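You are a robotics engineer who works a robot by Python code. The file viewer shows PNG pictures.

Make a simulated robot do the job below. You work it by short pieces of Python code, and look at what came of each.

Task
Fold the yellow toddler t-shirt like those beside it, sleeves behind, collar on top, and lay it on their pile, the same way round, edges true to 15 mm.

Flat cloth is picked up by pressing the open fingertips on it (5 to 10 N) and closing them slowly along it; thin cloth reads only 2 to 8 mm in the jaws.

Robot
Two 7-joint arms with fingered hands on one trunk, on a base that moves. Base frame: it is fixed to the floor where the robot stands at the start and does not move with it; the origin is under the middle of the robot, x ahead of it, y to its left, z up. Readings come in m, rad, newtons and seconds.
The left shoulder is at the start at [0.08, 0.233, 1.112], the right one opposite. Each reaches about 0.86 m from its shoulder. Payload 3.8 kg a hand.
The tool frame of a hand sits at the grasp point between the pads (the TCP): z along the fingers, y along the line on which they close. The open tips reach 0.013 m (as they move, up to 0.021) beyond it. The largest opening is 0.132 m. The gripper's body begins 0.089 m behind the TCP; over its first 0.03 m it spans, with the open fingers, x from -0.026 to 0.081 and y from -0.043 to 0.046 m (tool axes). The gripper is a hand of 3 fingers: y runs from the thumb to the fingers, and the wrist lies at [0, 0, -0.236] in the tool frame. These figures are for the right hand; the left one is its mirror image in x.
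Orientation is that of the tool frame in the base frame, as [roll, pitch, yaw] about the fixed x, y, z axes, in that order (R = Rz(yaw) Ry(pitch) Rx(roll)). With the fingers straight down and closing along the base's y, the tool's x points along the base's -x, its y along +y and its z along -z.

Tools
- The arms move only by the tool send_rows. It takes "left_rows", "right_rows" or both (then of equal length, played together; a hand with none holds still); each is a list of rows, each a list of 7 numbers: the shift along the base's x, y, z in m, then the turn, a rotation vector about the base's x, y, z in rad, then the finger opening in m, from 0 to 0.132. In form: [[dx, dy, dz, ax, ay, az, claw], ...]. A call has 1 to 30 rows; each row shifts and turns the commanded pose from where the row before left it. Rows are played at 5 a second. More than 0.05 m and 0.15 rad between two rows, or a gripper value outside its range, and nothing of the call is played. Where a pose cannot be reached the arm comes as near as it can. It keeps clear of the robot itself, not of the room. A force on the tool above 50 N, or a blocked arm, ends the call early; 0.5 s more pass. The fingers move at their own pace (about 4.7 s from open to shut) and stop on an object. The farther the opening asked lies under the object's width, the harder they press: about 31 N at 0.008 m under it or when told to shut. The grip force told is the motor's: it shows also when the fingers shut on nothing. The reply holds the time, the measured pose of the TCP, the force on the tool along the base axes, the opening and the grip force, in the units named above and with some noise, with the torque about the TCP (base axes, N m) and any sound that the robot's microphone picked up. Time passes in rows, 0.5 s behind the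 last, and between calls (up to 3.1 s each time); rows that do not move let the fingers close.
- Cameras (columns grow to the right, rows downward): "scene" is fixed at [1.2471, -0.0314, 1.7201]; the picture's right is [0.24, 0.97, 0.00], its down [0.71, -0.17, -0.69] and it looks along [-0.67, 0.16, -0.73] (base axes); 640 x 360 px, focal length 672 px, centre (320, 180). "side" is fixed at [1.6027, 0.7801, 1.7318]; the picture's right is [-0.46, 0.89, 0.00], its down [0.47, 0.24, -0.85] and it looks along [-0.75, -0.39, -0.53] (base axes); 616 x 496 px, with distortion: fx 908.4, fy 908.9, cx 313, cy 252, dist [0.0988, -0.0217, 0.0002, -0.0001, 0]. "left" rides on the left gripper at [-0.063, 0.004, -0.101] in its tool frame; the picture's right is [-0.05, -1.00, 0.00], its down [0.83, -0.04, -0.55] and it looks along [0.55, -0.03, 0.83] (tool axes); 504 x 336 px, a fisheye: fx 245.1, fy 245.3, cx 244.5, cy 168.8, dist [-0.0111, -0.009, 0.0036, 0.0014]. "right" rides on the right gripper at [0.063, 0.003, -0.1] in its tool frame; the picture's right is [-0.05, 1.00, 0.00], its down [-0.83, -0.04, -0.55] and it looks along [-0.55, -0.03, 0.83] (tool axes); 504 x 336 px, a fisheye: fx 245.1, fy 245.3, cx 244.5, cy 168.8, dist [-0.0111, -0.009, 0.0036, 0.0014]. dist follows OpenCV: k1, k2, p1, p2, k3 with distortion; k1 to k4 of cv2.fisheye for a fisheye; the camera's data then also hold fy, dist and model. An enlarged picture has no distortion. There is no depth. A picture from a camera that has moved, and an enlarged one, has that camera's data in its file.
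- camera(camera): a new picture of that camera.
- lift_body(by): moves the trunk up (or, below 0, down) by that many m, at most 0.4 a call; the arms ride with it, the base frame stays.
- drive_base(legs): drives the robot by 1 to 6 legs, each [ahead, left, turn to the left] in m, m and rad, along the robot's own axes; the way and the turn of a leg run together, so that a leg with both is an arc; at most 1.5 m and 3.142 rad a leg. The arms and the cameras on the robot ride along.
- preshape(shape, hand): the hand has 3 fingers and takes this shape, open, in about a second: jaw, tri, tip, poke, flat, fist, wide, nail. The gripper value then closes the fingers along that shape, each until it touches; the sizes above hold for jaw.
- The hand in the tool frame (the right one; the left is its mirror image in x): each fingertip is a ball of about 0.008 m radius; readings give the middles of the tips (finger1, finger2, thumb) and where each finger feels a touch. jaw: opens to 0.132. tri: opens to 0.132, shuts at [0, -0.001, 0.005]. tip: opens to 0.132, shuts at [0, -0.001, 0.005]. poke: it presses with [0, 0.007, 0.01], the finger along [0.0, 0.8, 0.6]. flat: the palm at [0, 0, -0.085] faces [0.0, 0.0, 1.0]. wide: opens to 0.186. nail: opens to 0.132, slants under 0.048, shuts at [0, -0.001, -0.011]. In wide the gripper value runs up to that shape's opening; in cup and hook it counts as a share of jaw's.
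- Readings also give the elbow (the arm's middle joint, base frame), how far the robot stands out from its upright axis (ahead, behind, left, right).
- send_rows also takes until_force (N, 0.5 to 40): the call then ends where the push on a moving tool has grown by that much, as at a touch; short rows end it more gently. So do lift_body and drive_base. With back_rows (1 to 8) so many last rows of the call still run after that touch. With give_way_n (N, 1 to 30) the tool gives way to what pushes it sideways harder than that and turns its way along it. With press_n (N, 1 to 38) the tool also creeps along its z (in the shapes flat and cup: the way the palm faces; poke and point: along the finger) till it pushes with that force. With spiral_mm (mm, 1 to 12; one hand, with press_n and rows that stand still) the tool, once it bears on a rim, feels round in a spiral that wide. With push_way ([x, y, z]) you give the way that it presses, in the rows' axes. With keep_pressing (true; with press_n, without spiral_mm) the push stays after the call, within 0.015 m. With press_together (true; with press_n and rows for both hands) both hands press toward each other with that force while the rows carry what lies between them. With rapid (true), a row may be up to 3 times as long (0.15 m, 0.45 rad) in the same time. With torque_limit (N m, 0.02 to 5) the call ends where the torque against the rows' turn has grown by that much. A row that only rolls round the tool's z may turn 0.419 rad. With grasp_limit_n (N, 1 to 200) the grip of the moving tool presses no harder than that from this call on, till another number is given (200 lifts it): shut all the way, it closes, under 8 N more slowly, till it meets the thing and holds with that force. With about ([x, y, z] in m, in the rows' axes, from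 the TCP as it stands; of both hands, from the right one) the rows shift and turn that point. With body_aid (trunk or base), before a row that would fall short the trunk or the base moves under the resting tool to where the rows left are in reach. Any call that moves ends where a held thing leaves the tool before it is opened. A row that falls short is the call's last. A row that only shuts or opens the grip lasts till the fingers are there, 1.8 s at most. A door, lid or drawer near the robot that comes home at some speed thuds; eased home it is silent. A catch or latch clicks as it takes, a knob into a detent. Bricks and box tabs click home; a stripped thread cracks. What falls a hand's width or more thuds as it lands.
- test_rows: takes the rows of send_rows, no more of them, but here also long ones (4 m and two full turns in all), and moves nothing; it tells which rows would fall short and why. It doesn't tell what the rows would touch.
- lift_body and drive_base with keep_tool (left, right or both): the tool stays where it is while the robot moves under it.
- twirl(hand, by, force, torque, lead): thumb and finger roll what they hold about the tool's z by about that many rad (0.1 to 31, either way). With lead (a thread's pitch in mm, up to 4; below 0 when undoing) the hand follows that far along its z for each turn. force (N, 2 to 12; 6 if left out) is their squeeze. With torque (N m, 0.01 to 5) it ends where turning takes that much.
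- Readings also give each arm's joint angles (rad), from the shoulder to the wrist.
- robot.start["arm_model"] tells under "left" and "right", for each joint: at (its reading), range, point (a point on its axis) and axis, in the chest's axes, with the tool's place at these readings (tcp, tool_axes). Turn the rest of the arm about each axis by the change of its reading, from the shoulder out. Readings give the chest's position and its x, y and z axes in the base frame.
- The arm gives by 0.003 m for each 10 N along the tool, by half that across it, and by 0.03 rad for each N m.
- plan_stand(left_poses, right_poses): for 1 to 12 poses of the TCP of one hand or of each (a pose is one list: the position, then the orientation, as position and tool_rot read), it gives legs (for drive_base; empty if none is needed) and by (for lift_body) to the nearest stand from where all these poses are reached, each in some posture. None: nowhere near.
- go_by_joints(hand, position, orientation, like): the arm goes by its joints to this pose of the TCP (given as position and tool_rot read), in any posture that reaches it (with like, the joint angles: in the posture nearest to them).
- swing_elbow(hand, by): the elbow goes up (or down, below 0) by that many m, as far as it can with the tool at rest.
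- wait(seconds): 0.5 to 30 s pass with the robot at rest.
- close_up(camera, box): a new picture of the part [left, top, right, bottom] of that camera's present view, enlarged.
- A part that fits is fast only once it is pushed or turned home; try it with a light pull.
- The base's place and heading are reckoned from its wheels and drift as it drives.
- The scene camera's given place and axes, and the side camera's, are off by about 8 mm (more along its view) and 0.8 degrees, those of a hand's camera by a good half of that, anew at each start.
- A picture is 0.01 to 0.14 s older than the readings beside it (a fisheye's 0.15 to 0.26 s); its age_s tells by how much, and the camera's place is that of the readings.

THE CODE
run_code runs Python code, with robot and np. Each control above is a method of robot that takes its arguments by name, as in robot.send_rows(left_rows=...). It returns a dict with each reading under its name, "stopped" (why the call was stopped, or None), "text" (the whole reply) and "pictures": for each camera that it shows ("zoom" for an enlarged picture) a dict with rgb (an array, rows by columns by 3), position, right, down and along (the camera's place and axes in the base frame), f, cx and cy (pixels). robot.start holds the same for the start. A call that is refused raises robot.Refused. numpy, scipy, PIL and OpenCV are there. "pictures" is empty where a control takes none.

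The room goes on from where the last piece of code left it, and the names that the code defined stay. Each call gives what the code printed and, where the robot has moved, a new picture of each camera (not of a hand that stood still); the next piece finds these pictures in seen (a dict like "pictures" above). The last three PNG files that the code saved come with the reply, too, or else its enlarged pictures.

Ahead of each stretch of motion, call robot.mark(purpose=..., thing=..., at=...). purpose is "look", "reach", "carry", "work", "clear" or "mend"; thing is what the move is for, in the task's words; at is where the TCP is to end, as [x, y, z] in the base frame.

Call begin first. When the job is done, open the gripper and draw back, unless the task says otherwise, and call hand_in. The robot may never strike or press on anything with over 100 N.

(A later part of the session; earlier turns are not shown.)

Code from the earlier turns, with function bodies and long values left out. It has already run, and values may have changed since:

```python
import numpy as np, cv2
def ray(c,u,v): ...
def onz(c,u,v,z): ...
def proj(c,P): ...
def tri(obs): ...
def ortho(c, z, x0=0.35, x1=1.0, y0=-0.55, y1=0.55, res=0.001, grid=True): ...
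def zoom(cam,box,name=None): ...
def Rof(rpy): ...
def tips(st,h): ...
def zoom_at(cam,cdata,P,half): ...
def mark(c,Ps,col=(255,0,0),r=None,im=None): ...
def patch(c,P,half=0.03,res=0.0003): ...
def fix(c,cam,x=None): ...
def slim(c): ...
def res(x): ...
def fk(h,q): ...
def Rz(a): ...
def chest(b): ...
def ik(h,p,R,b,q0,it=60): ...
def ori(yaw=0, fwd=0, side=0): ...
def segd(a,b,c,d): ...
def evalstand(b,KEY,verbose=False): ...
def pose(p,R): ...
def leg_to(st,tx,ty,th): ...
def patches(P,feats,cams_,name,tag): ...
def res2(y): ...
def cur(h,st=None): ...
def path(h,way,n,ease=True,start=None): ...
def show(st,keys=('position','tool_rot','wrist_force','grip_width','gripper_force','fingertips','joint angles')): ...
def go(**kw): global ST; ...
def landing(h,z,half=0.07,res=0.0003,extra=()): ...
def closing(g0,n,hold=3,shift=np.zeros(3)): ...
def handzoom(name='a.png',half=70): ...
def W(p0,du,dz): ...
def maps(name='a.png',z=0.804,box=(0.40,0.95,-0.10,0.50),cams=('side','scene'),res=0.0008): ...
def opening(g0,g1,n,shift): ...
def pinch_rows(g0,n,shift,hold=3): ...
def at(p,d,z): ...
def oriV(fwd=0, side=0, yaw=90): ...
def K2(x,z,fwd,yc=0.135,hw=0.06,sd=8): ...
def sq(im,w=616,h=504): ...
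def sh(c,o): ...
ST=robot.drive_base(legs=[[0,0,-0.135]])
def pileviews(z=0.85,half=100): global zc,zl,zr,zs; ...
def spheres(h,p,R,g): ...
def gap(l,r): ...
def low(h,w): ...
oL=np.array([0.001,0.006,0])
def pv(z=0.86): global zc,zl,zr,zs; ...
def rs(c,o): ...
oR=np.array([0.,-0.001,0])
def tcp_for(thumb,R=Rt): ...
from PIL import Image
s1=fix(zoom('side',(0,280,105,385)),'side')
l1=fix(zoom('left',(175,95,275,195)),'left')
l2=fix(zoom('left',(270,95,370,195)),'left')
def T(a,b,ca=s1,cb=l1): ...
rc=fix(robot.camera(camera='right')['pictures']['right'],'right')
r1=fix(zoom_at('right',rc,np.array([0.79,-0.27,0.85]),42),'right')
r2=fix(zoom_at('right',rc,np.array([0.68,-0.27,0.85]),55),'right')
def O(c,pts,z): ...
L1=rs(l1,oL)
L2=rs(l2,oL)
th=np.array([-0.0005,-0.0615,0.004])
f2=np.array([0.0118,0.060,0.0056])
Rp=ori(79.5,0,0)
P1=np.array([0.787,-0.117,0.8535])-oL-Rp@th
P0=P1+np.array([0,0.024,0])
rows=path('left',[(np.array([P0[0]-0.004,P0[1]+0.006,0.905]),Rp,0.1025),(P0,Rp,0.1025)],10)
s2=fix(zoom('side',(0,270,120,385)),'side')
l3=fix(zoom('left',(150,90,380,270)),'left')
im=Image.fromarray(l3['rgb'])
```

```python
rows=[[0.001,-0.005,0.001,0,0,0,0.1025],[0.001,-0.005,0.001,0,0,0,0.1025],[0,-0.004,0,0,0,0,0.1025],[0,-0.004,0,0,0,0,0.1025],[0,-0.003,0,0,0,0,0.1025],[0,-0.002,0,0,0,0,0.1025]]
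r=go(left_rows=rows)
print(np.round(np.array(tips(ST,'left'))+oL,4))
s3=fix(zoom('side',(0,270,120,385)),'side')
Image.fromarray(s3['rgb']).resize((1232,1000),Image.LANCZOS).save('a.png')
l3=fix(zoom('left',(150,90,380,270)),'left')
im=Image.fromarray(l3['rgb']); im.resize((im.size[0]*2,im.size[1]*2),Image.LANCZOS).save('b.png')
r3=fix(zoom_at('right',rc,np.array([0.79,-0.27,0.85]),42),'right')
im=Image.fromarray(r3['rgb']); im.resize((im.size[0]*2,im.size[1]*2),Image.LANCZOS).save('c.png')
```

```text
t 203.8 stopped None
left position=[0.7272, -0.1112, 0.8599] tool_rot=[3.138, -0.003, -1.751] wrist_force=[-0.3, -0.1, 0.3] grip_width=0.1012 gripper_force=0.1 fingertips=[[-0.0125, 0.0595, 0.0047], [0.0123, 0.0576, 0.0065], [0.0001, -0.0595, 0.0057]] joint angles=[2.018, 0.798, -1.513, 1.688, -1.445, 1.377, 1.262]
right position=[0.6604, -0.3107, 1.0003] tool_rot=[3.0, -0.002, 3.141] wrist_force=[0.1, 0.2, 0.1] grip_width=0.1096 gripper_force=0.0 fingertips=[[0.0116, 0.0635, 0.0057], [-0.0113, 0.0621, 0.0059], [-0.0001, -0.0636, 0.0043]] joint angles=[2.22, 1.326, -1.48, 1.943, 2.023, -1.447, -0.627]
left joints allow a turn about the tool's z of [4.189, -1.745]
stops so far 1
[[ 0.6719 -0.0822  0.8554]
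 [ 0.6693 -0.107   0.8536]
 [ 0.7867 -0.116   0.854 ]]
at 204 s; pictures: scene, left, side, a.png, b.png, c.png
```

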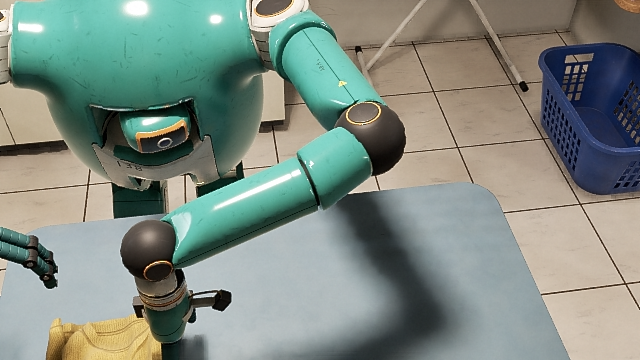

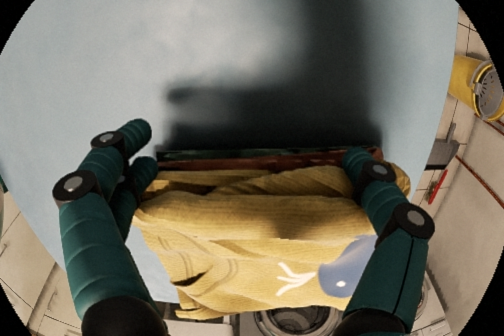

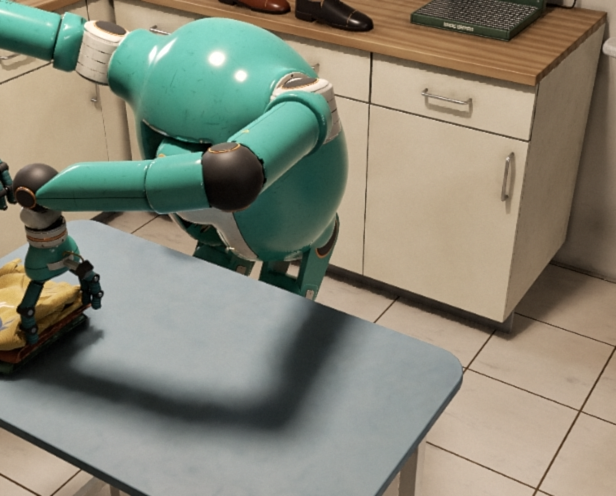

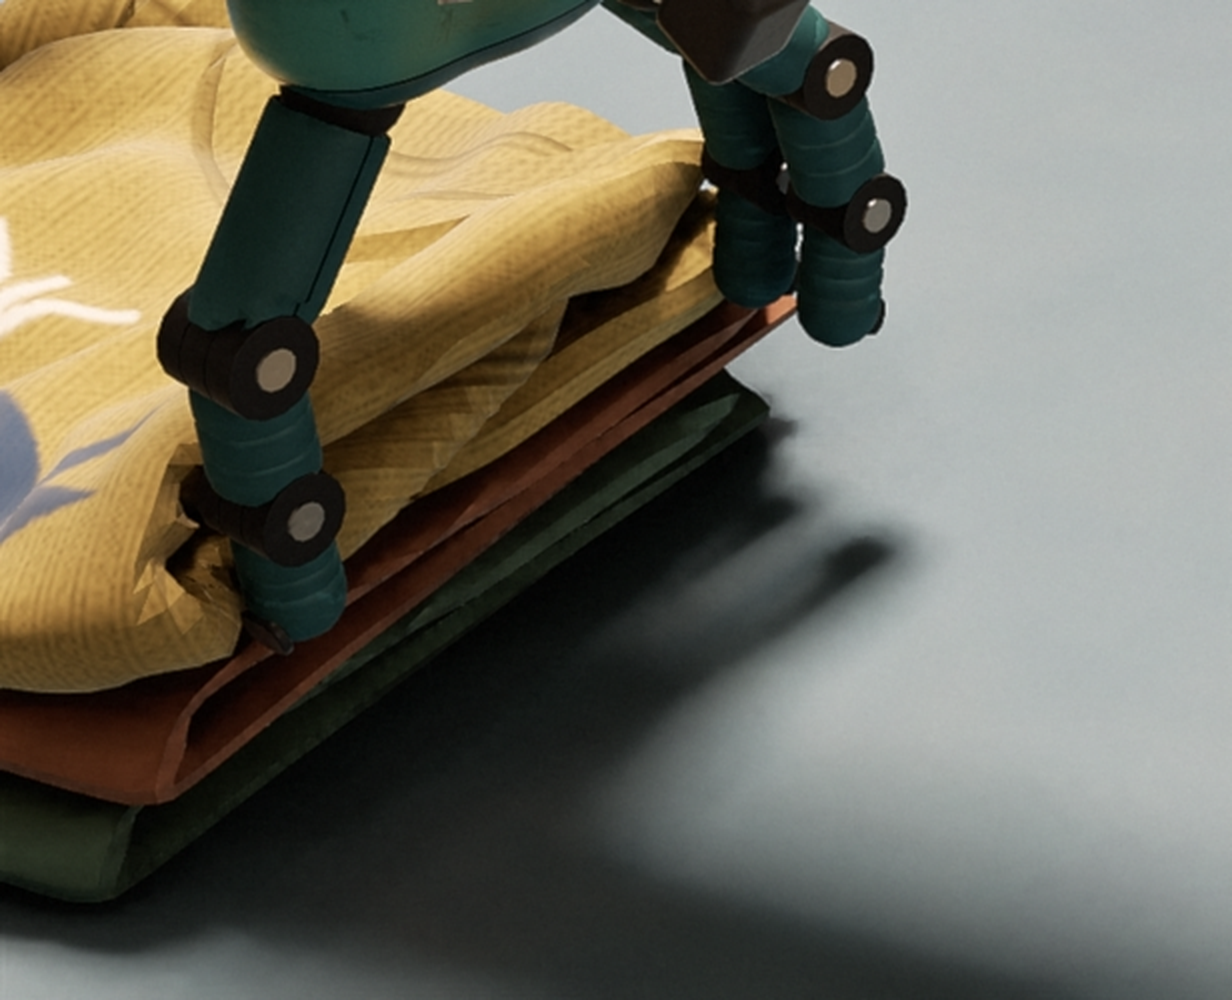

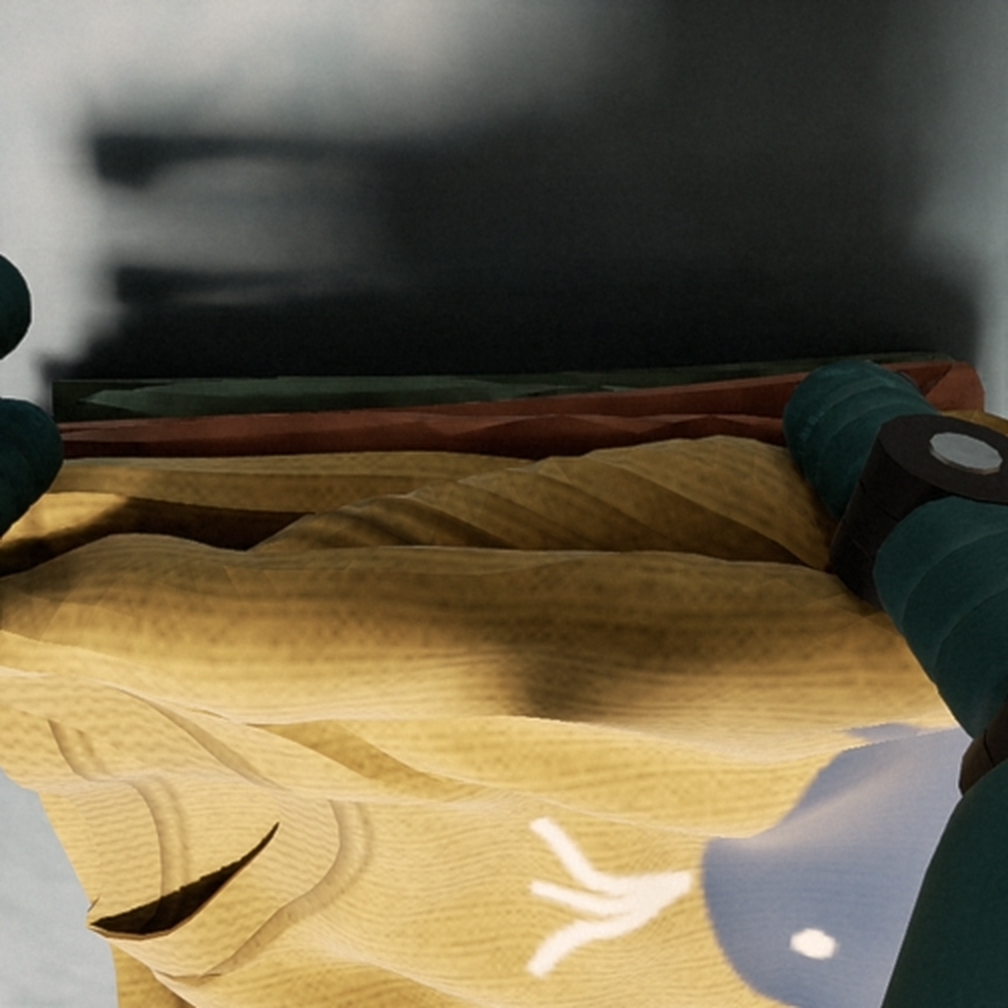

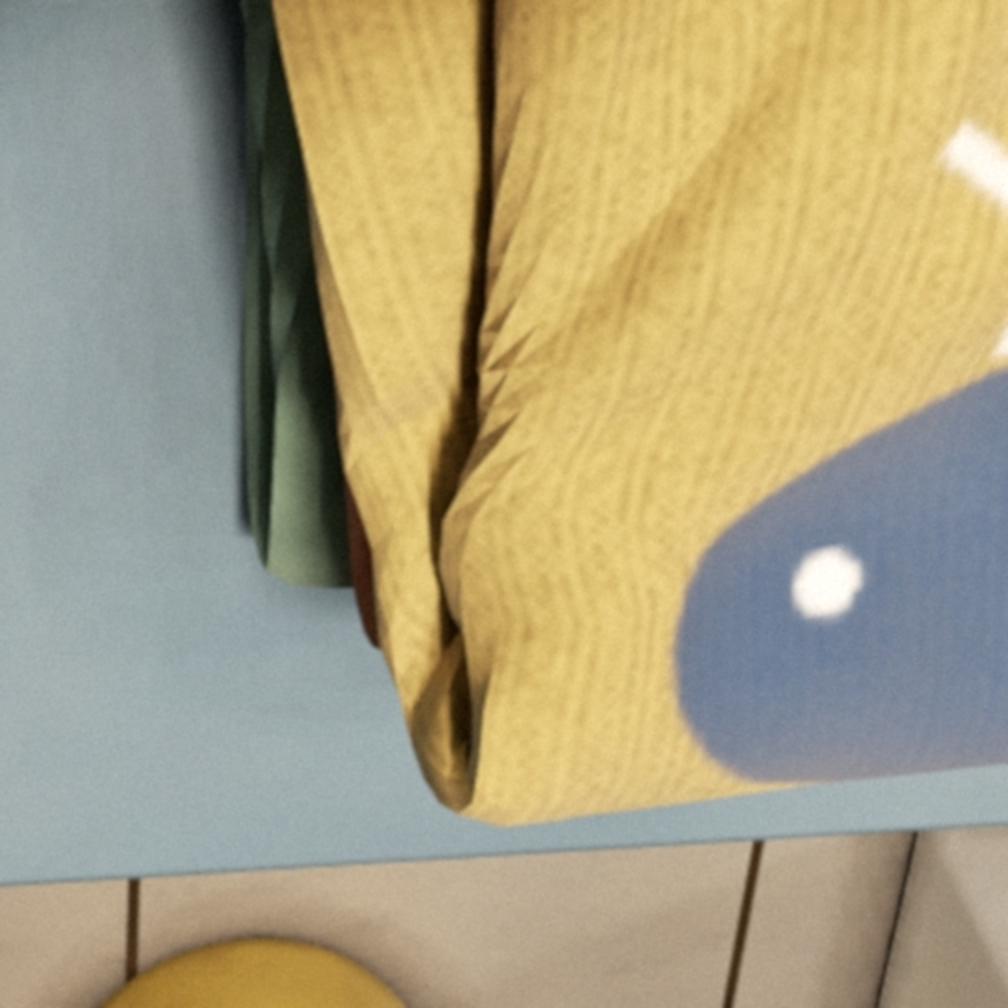

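```python
p,R=cur('left')
r=go(left_rows=[[0,-0.002,0,0,0,0,0.1025],[0,-0.0015,0,0,0,0,0.1025]])
robot.mark(purpose='clear',thing='yellow t-shirt on the pile',at=[0.70,-0.055,0.98])
p,R=cur('left')
rows=path('left',[(p+np.array([0,0.025,0.001]),R,0.1025),(np.array([0.72,-0.07,0.90]),R,0.11),(np.array([0.70,-0.055,0.98]),ori(85,0,0),0.125)],11)
r=go(left_rows=rows)
s4=fix(zoom('side',(0,270,120,385)),'side')
Image.fromarray(s4['rgb']).resize((1232,1000),Image.LANCZOS).save('a.png')
lc=fix(robot.camera(camera='left')['pictures']['left'],'left')
l4=rs(fix(zoom_at('left',lc,np.array([0.735,-0.17,0.85]),95),'left'),oL)
im=Image.fromarray(l4['rgb']); im.resize((im.size[0]*2,im.size[1]*2),Image.LANCZOS).save('b.png')
r4=fix(zoom_at('right',rc,np.array([0.72,-0.205,0.85]),95),'right')
im=Image.fromarray(r4['rgb']); im.resize((im.size[0]*2,im.size[1]*2),Image.LANCZOS).save('c.png')
```

```text
t 204.6 stopped None
left position=[0.7276, -0.1148, 0.8599] tool_rot=[3.138, -0.003, -1.751] wrist_force=[-0.2, -0.2, 0.4] grip_width=0.1012 gripper_force=0.0 fingertips=[[-0.0125, 0.0595, 0.0047], [0.0123, 0.0576, 0.0065], [0.0001, -0.0595, 0.0057]] joint angles=[2.019, 0.787, -1.511, 1.677, -1.445, 1.379, 1.262]
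right position=[0.6604, -0.3108, 1.0003] tool_rot=[2.998, -0.002, 3.141] wrist_force=[-0.1, 0.2, 0.2] grip_width=0.1096 gripper_force=0.0 fingertips=[[0.0116, 0.0635, 0.0057], [-0.0113, 0.0621, 0.0059], [-0.0001, -0.0636, 0.0043]] joint angles=[2.22, 1.326, -1.48, 1.943, 2.023, -1.447, -0.627]
left joints allow a turn about the tool's z of [4.189, -1.745]
stops so far 1
t 207.2 stopped None
left position=[0.7003, -0.0556, 0.9802] tool_rot=[-3.14, 0.002, -1.661] wrist_force=[-0.2, -0.4, 0.3] grip_width=0.125 gripper_force=0.1 fingertips=[[-0.0121, 0.0712, 0.0052], [0.0113, 0.0694, 0.0051], [-0.0001, -0.0721, 0.0041]] joint angles=[2.199, 1.035, -1.421, 1.866, -1.244, 1.543, 1.346]
right position=[0.6604, -0.3107, 1.0002] tool_rot=[2.998, -0.004, 3.141] wrist_force=[0.1, 0.2, 0.0] grip_width=0.1096 gripper_force=0.2 fingertips=[[0.0116, 0.0635, 0.0057], [-0.0113, 0.0621, 0.0059], [-0.0001, -0.0636, 0.0043]] joint angles=[2.225, 1.328, -1.477, 1.943, 2.025, -1.45, -0.625]
left joints allow a turn about the tool's z of [4.363, -1.745]
stops so far 1
at 207 s; pictures: scene, left, side, a.png, b.png, c.png
```

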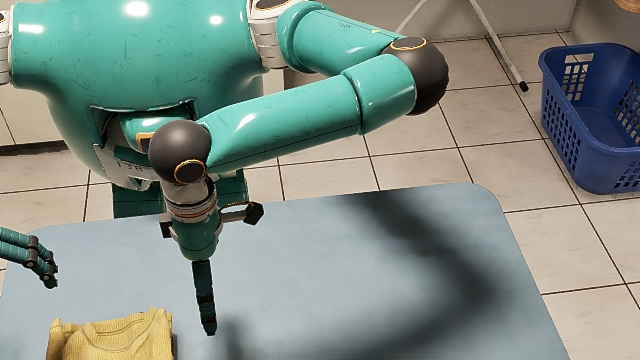

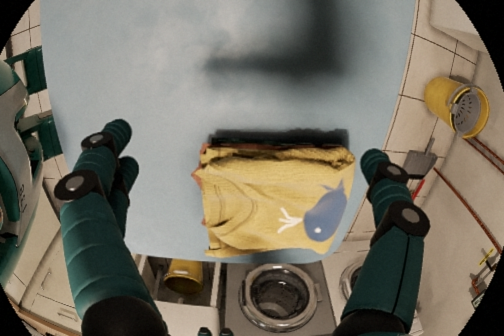

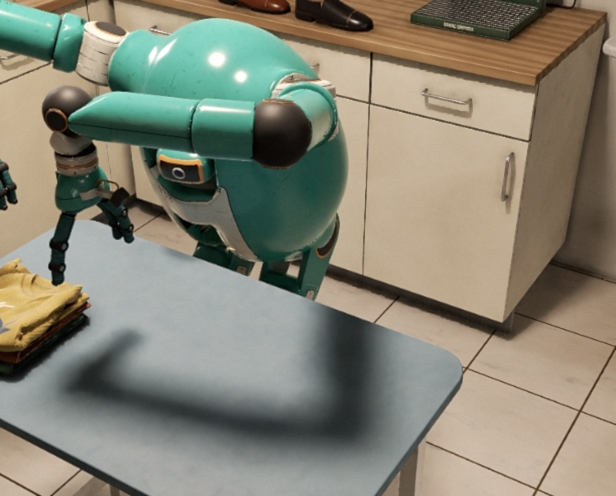

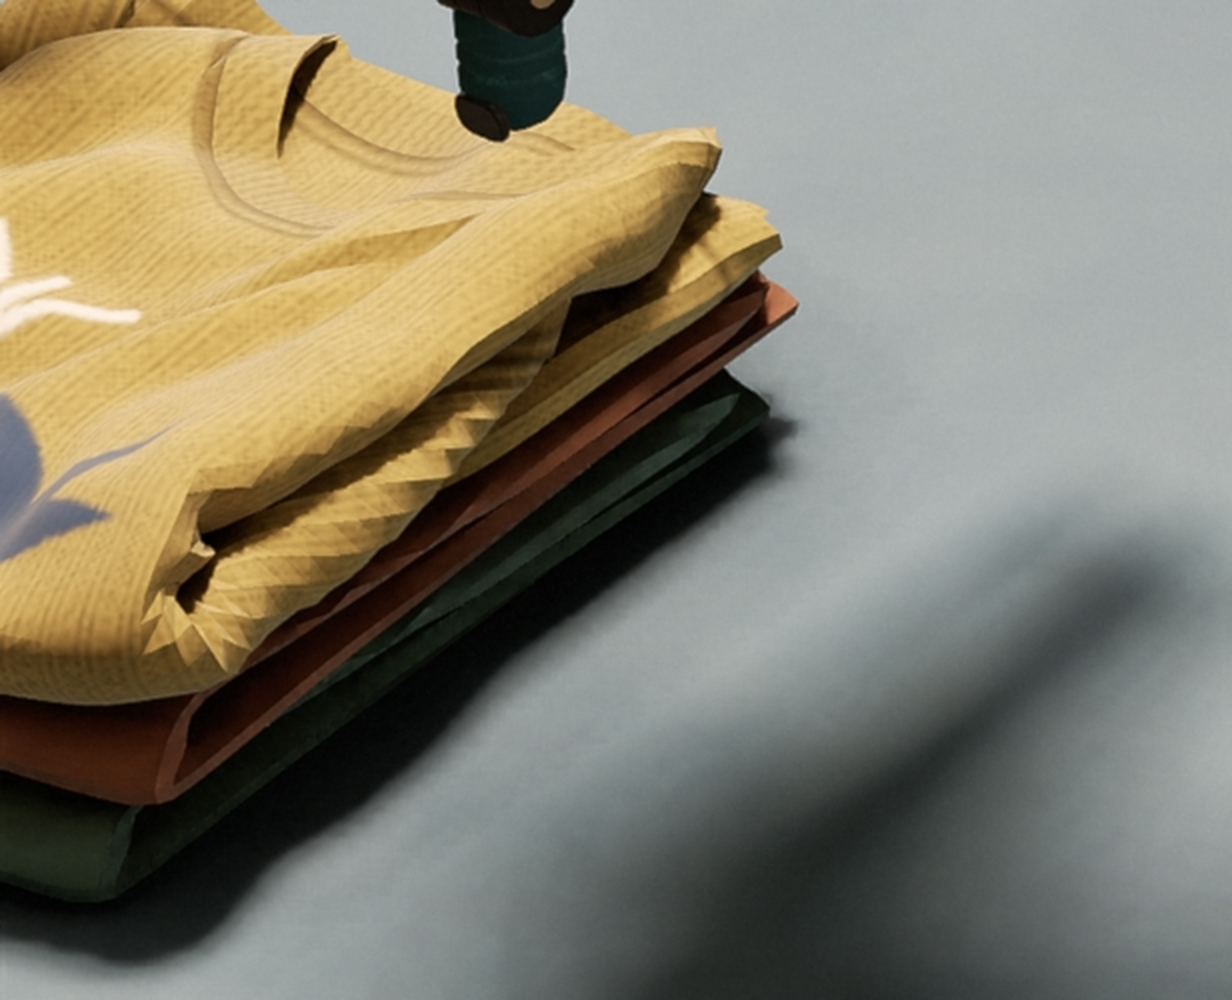

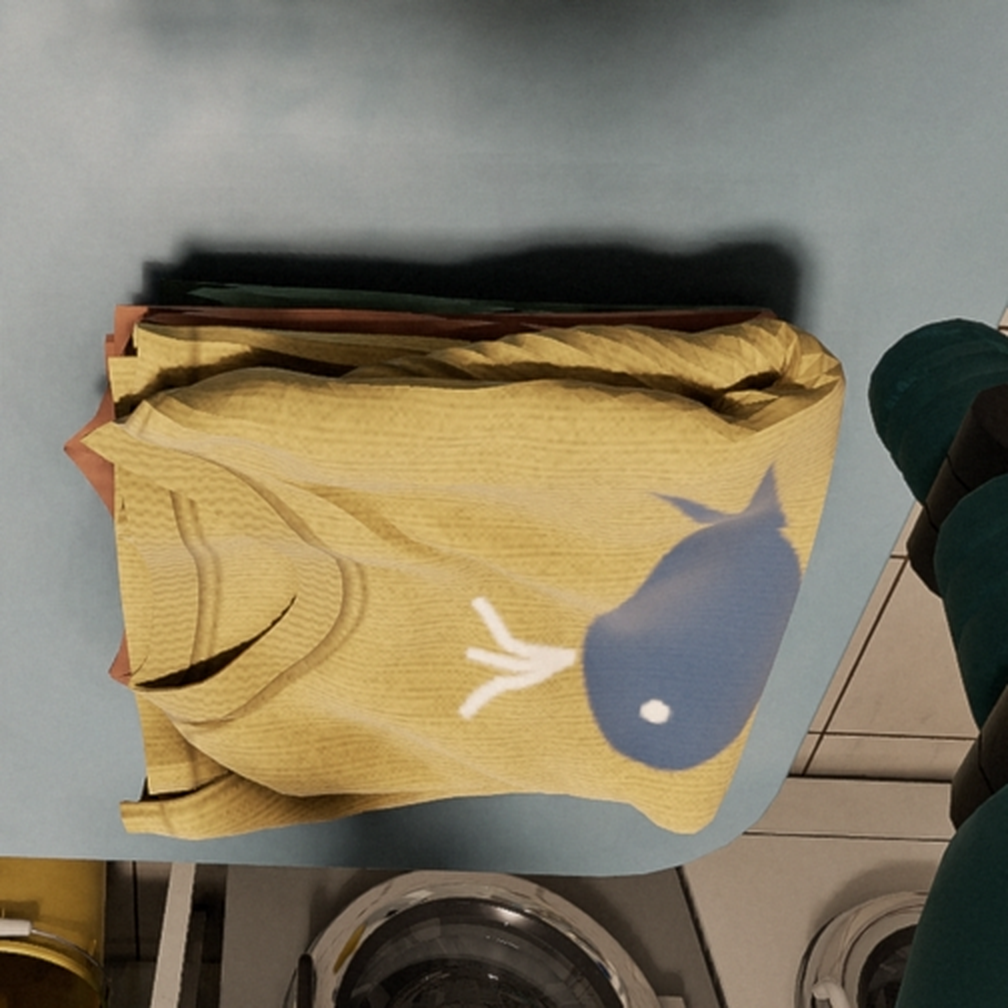

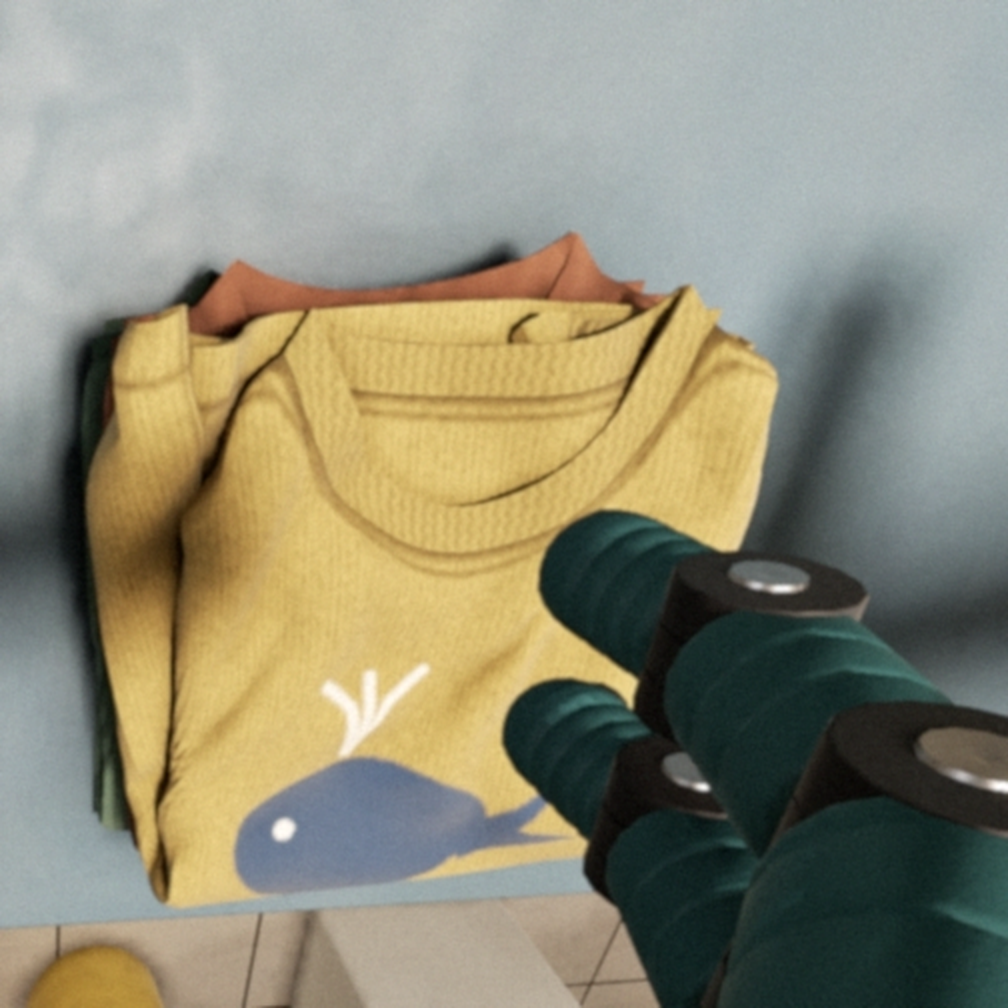

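```python
def T4(a,b): 
    P,e=tri([(s4,a[0]/2,a[1]/2),(l4,b[0]/2,b[1]/2)]); return np.round(P,4),e
print('yel hem',T4((779,236),(134,323)))
print('org hem',T4((798,305),(117,306)))
print('roll far',T4((225,668),(788,324)))
print('shoulder',T4((715,128),(143,402)))
print('tail',T4((112,514),(773,463)))
def OO(c,pts,z): return [np.round(onz(c,u/2,v/2,z)[:2],4).tolist() for u,v in pts]
for z in (0.848,0.852):
    print(z,'roll L',OO(l4,[(500,335),(600,322),(690,332),(765,318)],z),'side',OO(s4,[(440,490),(360,570),(300,610),(250,650)],z))
print('orange L',OO(l4,[(117,306),(450,310),(765,310)],0.828))
print('far L',OO(l4,[(845,380),(815,540),(760,700),(712,820)],0.858))
print('far R',OO(r4,[(175,905),(380,885),(580,860)],0.866))
# far edge of orange and green from side camera
print('orange far',OO(s4,[(165,800),(0,770)],0.824),'green far',OO(s4,[(105,900),(0,885)],0.804),'yellow far low',OO(s4,[(100,703),(0,695)],0.847))
# near side: collar tips and shoulders
def T5(a,b):
    P,e=tri([(rs(r4,oR),a[0]/2,a[1]/2),(l4,b[0]/2,b[1]/2)]); return np.round(P,4),e
print('yel collar tip L',T5((688,285),(82,442)),'yel collar tip R',T5((308,311),(130,683)))
print('org collar tip L',T5((573,232),(65,450)),'org collar tip R',T5((238,260),(109,674)))
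print('right hem roll',T5((186,305),(121,802)))
print('eye',T5((284,829),(655,711)),'spout',T5((427,667),(478,600)))
```

```text
yel hem (array([ 0.6557, -0.1115,  0.8525]), [0.0003, 0.0003])
org hem (array([ 0.6469, -0.1187,  0.8284]), [0.0004, 0.0004])
roll far (array([ 0.8101, -0.1138,  0.8559]), [0.0011, 0.0011])
shoulder (array([ 0.6605, -0.1182,  0.8782]), [0.0009, 0.0009])
tail (array([ 0.8045, -0.1394,  0.8772]), [0.0004, 0.0004])
0.848 roll L [[0.7443, -0.1202], [0.7685, -0.1174], [0.7909, -0.121], [0.8086, -0.1177]] side [[0.7444, -0.1209], [0.77, -0.1179], [0.7841, -0.1197], [0.7972, -0.1198]]
0.852 roll L [[0.7435, -0.1179], [0.7673, -0.1151], [0.7894, -0.1187], [0.8067, -0.1154]] side [[0.7483, -0.1169], [0.7738, -0.1139], [0.7878, -0.1156], [0.8009, -0.1158]]
orange L [[0.647, -0.1193], [0.7343, -0.1236], [0.8172, -0.1266]]
far L [[0.8268, -0.1299], [0.8308, -0.1805], [0.8284, -0.243], [0.8239, -0.3004]]
far R [[0.8225, -0.2732], [0.8265, -0.1985], [0.8279, -0.123]]
orange far [[0.816, -0.1281], [0.8228, -0.1607]] green far [[0.8255, -0.1381], [0.8308, -0.1581]] yellow far low [[0.8202, -0.1343], [0.8265, -0.1519]]
yel collar tip L (array([ 0.6404, -0.1393,  0.8613]), [0.0, 0.0]) yel collar tip R (array([ 0.6393, -0.2352,  0.8521]), [0.0003, 0.0003])
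org collar tip L (array([ 0.6288, -0.1584,  0.8373]), [0.0, 0.0]) org collar tip R (array([ 0.6284, -0.2491,  0.8351]), [0.0001, 0.0001])
right hem roll (array([ 0.6337, -0.2705,  0.868 ]), [0.0003, 0.0003])
eye (array([ 0.7942, -0.2369,  0.8666]), [0.0003, 0.0003]) spout (array([ 0.7408, -0.1939,  0.8636]), [0.0, 0.0])
at 207 s; pictures: none, as the robot has not moved
```

```python
from scipy.spatial.transform import Rotation as Rot
Rq=Rot.from_euler('x',-18,degrees=True).as_matrix()@ori(72,0,0)
g=0.028
th=np.array([0,-(g/2+0.009),0.0045]); f2=np.array([0.012,g/2+0.008,0.0055]); f1=np.array([-0.012,g/2+0.008,0.0055])
P1=np.array([0.806,-0.122,0.8535])-oL-Rq@th
print(np.round(P1,4), np.round(P1+Rq@f2+oL,4), np.round(P1+Rq@f1+oL,4))
P0=P1+np.array([0,0.027,0])
rows=path('left',[(np.array([P0[0]-0.012,P0[1]+0.015,0.90]),Rq,g),(P0,Rq,g)],15)
for q in rows: q[6]=g
push=[[0,-d,0,0,0,0,g] for d in (0.004,0.005,0.005,0.004,0.004,0.003,0.002)]
t=robot.test_rows(left_rows=rows+push)['text']; print(t)
if 'every row is in reach' in t:
    robot.mark(purpose='mend',thing='far left corner of the yellow t-shirt',at=P1.round(3).tolist())
    r=go(left_rows=rows+push)
    print(np.round(np.array(tips(ST,'left'))+oL,4))
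    s5=fix(zoom('side',(0,270,120,385)),'side')
    Image.fromarray(s5['rgb']).resize((1232,1000),Image.LANCZOS).save('a.png')
    l5=fix(zoom('left',(130,90,360,270)),'left')
    im=Image.fromarray(l5['rgb']); im.resize((im.size[0]*2,im.size[1]*2),Image.LANCZOS).save('b.png')
    r5=fix(zoom_at('right',rc,np.array([0.79,-0.27,0.85]),42),'right')
    im=Image.fromarray(r5['rgb']); im.resize((im.size[0]*2,im.size[1]*2),Image.LANCZOS).save('c.png')
```

```text
[ 0.7831 -0.1198  0.8556] [ 0.7595 -0.1199  0.8518] [ 0.7669 -0.0982  0.8447]
every row is in reach
left fingertips at the last pose, as now bent (base frame): [[0.719, -0.089, 0.84], [0.712, -0.111, 0.847], [0.851, -0.142, 0.858]]
t 212.0 stopped None
left position=[0.7824, -0.1197, 0.8553] tool_rot=[-3.044, -0.294, -1.901] wrist_force=[-0.2, -0.2, 0.6] grip_width=0.0281 gripper_force=0.0 fingertips=[[-0.0113, 0.0219, 0.0051], [0.0118, 0.0219, 0.0051], [-0.0001, -0.0229, 0.0038]] joint angles=[1.885, 0.909, -1.417, 1.592, -1.4, 1.141, 0.878]
right position=[0.6604, -0.3107, 1.0003] tool_rot=[3.0, -0.002, 3.141] wrist_force=[0.2, 0.0, -0.1] grip_width=0.1096 gripper_force=0.1 fingertips=[[0.0116, 0.0635, 0.0057], [-0.0113, 0.0621, 0.0059], [-0.0001, -0.0636, 0.0043]] joint angles=[2.225, 1.328, -1.478, 1.943, 2.025, -1.45, -0.625]
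left joints allow a turn about the tool's z of [3.84, -2.094]
stops so far 1
[[ 0.7661 -0.0985  0.8451]
 [ 0.7589 -0.1195  0.8518]
 [ 0.8052 -0.1215  0.8538]]
at 212 s; pictures: scene, left, side, a.png, b.png, c.png
```

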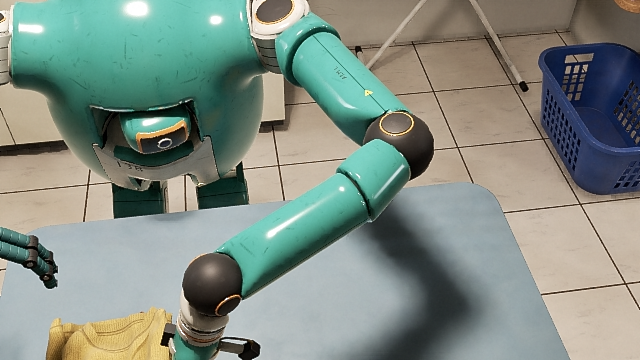

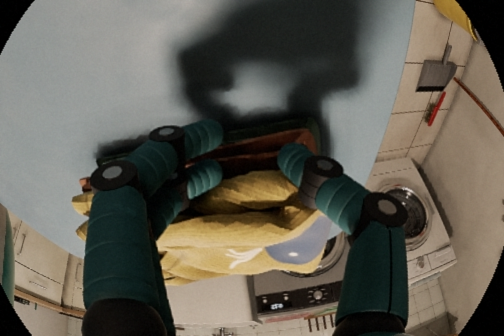

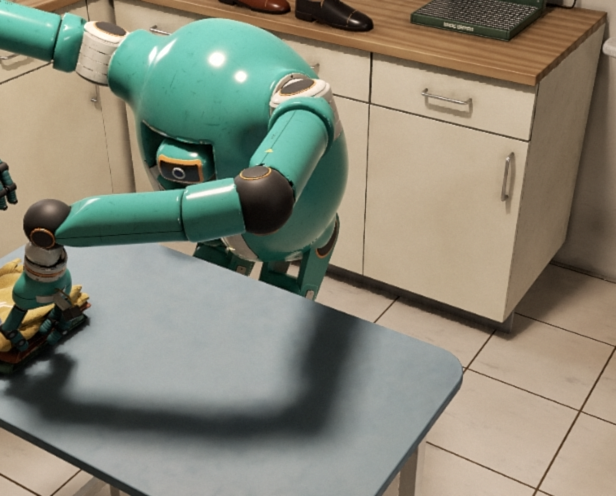

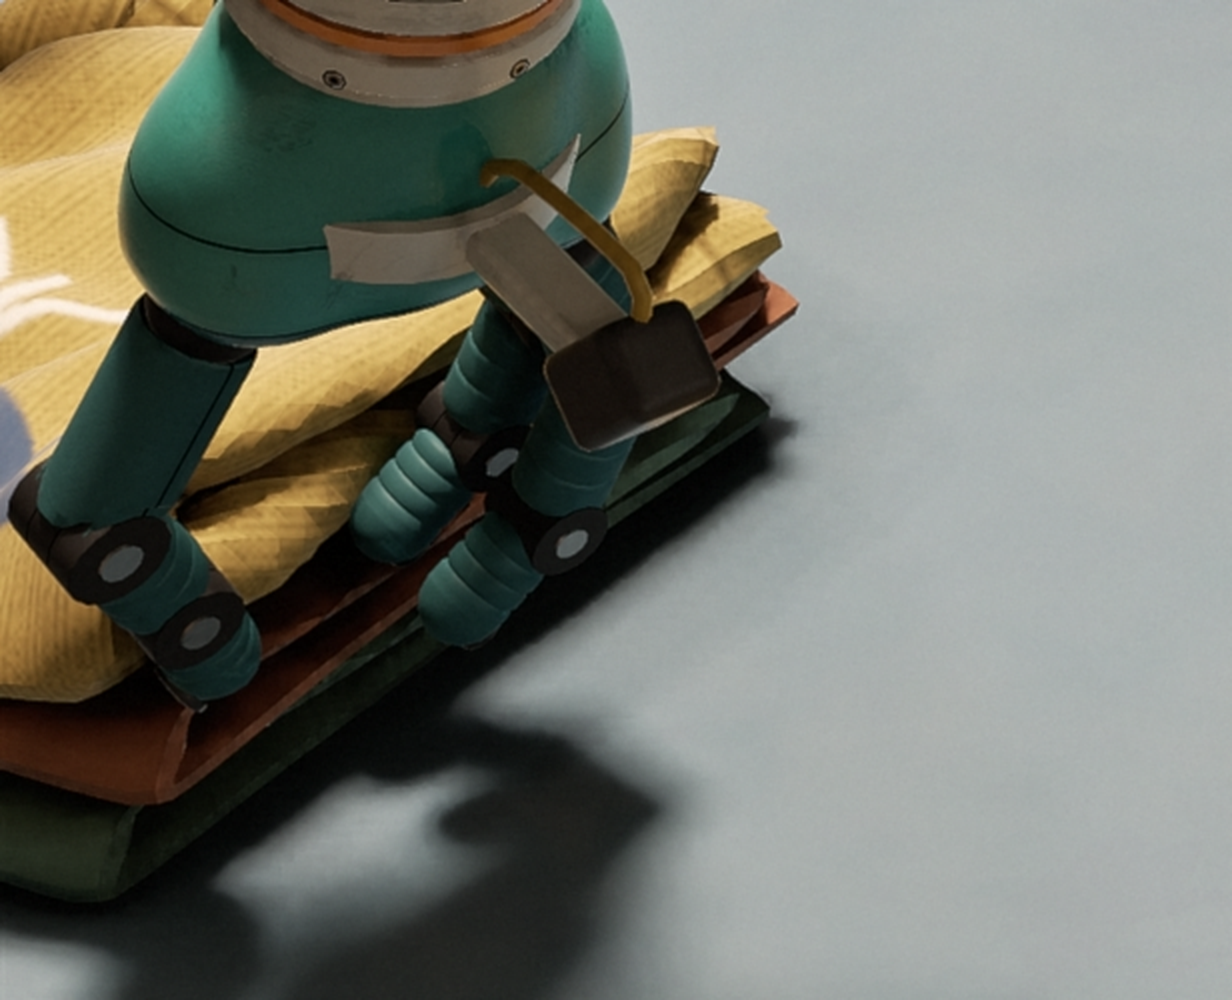

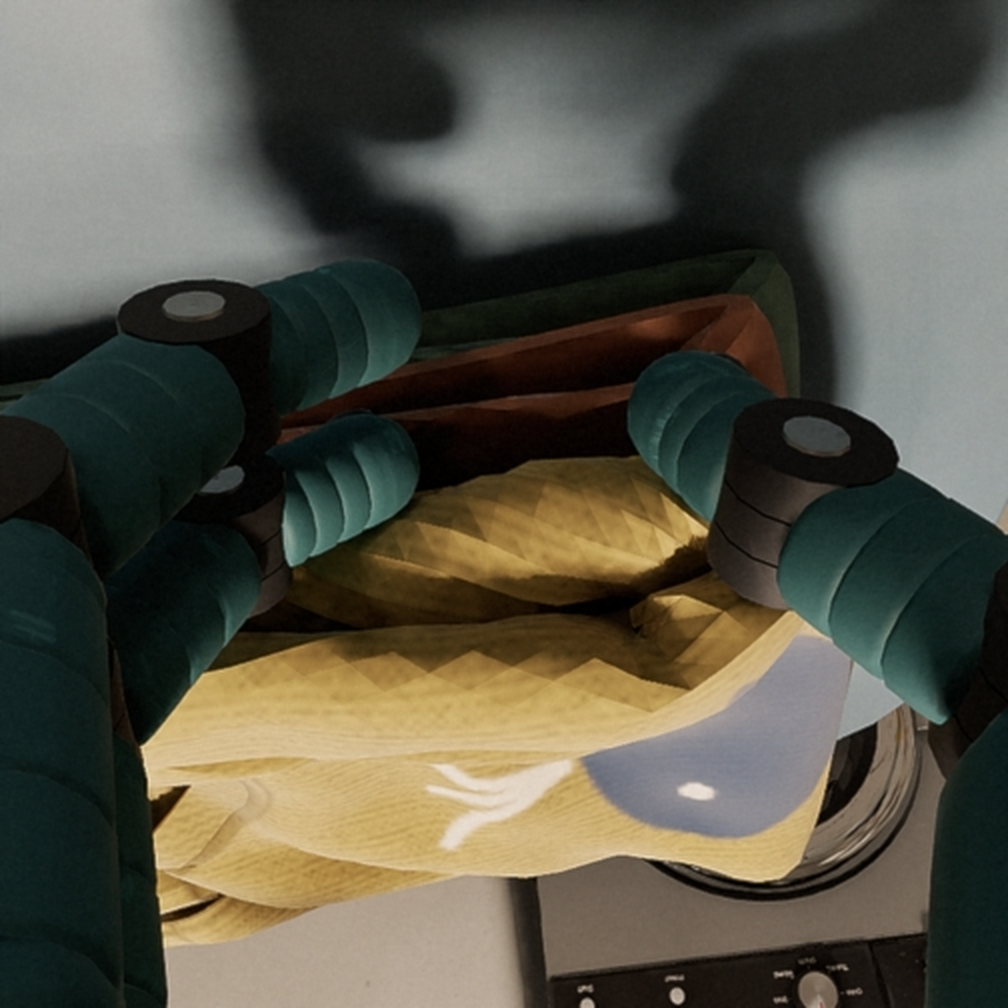

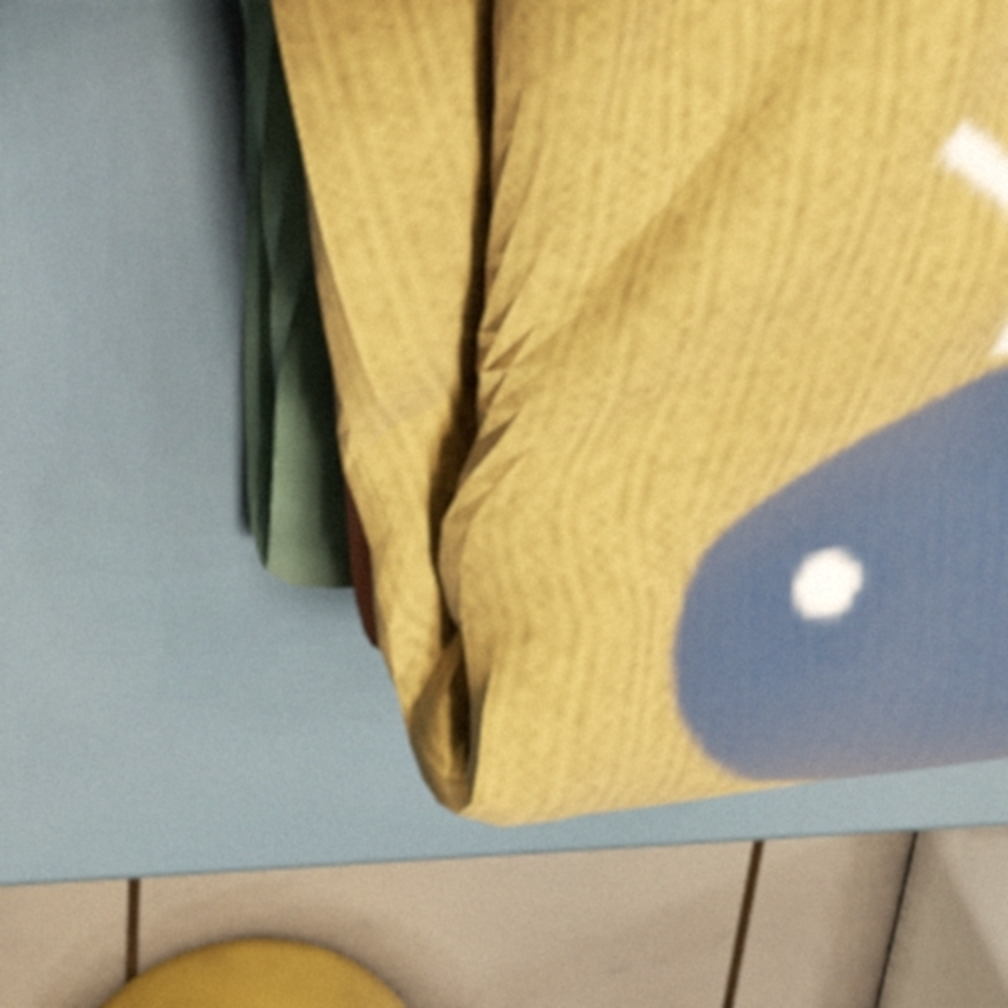

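```python
r=go(left_rows=[[0,-0.002,0,0,0,0,g],[0,-0.002,0,0,0,0,g]])
robot.mark(purpose='clear',thing='yellow t-shirt on the pile',at=[0.70,-0.05,0.99])
p,R=cur('left')
rows=path('left',[(p+np.array([0,0.03,0.001]),R,g),(np.array([0.765,-0.065,0.90]),R,0.06),(np.array([0.70,-0.05,0.99]),ori(85,0,0),0.125)],16)
print(np.round([q[6] for q in rows],3))
r=go(left_rows=rows)
s4=fix(zoom('side',(0,270,120,385)),'side')
Image.fromarray(s4['rgb']).resize((1232,1000),Image.LANCZOS).save('a.png')
lc=fix(robot.camera(camera='left')['pictures']['left'],'left')
l4=rs(fix(zoom_at('left',lc,np.array([0.735,-0.17,0.85]),95),'left'),oL)
im=Image.fromarray(l4['rgb']); im.resize((im.size[0]*2,im.size[1]*2),Image.LANCZOS).save('b.png')
r4=fix(zoom_at('right',rc,np.array([0.72,-0.205,0.85]),95),'right')
im=Image.fromarray(r4['rgb']); im.resize((im.size[0]*2,im.size[1]*2),Image.LANCZOS).save('c.png')
```

```text
t 212.7 stopped None
left position=[0.7823, -0.123, 0.8551] tool_rot=[-3.046, -0.294, -1.901] wrist_force=[0.0, -0.2, 0.6] grip_width=0.0284 gripper_force=0.0 fingertips=[[-0.0113, 0.0219, 0.0051], [0.0118, 0.0219, 0.0051], [-0.0001, -0.0229, 0.0038]] joint angles=[1.887, 0.899, -1.415, 1.585, -1.401, 1.141, 0.881]
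right position=[0.6604, -0.3107, 1.0003] tool_rot=[3.0, -0.002, 3.141] wrist_force=[0.0, 0.1, 0.2] grip_width=0.1096 gripper_force=0.2 fingertips=[[0.0116, 0.0635, 0.0057], [-0.0113, 0.0621, 0.0059], [-0.0001, -0.0636, 0.0043]] joint angles=[2.225, 1.328, -1.478, 1.943, 2.025, -1.45, -0.625]
left joints allow a turn about the tool's z of [3.84, -2.094]
stops so far 1
[0.028 0.028 0.028 0.028 0.028 0.028 0.036 0.044 0.052 0.06  0.074 0.088
 0.101 0.111 0.119 0.125]
t 216.4 stopped None
left position=[0.6998, -0.0501, 0.9904] tool_rot=[-3.136, -0.003, -1.656] wrist_force=[0.0, -0.3, 0.4] grip_width=0.1198 gripper_force=0.1 fingertips=[[-0.0119, 0.0707, 0.0065], [0.0117, 0.0718, 0.0051], [0.0005, -0.071, 0.0038]] joint angles=[2.201, 1.056, -1.403, 1.873, -1.236, 1.557, 1.342]
right position=[0.6604, -0.3106, 1.0003] tool_rot=[3.0, -0.004, -3.14] wrist_force=[-0.1, -0.1, 0.4] grip_width=0.1096 gripper_force=0.0 fingertips=[[0.0116, 0.0635, 0.0057], [-0.0113, 0.0621, 0.0059], [-0.0001, -0.0636, 0.0043]] joint angles=[2.222, 1.326, -1.48, 1.943, 2.023, -1.449, -0.627]
left joints allow a turn about the tool's z of [4.363, -1.745]
stops so far 1
at 216 s; pictures: scene, left, side, a.png, b.png, c.png
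```

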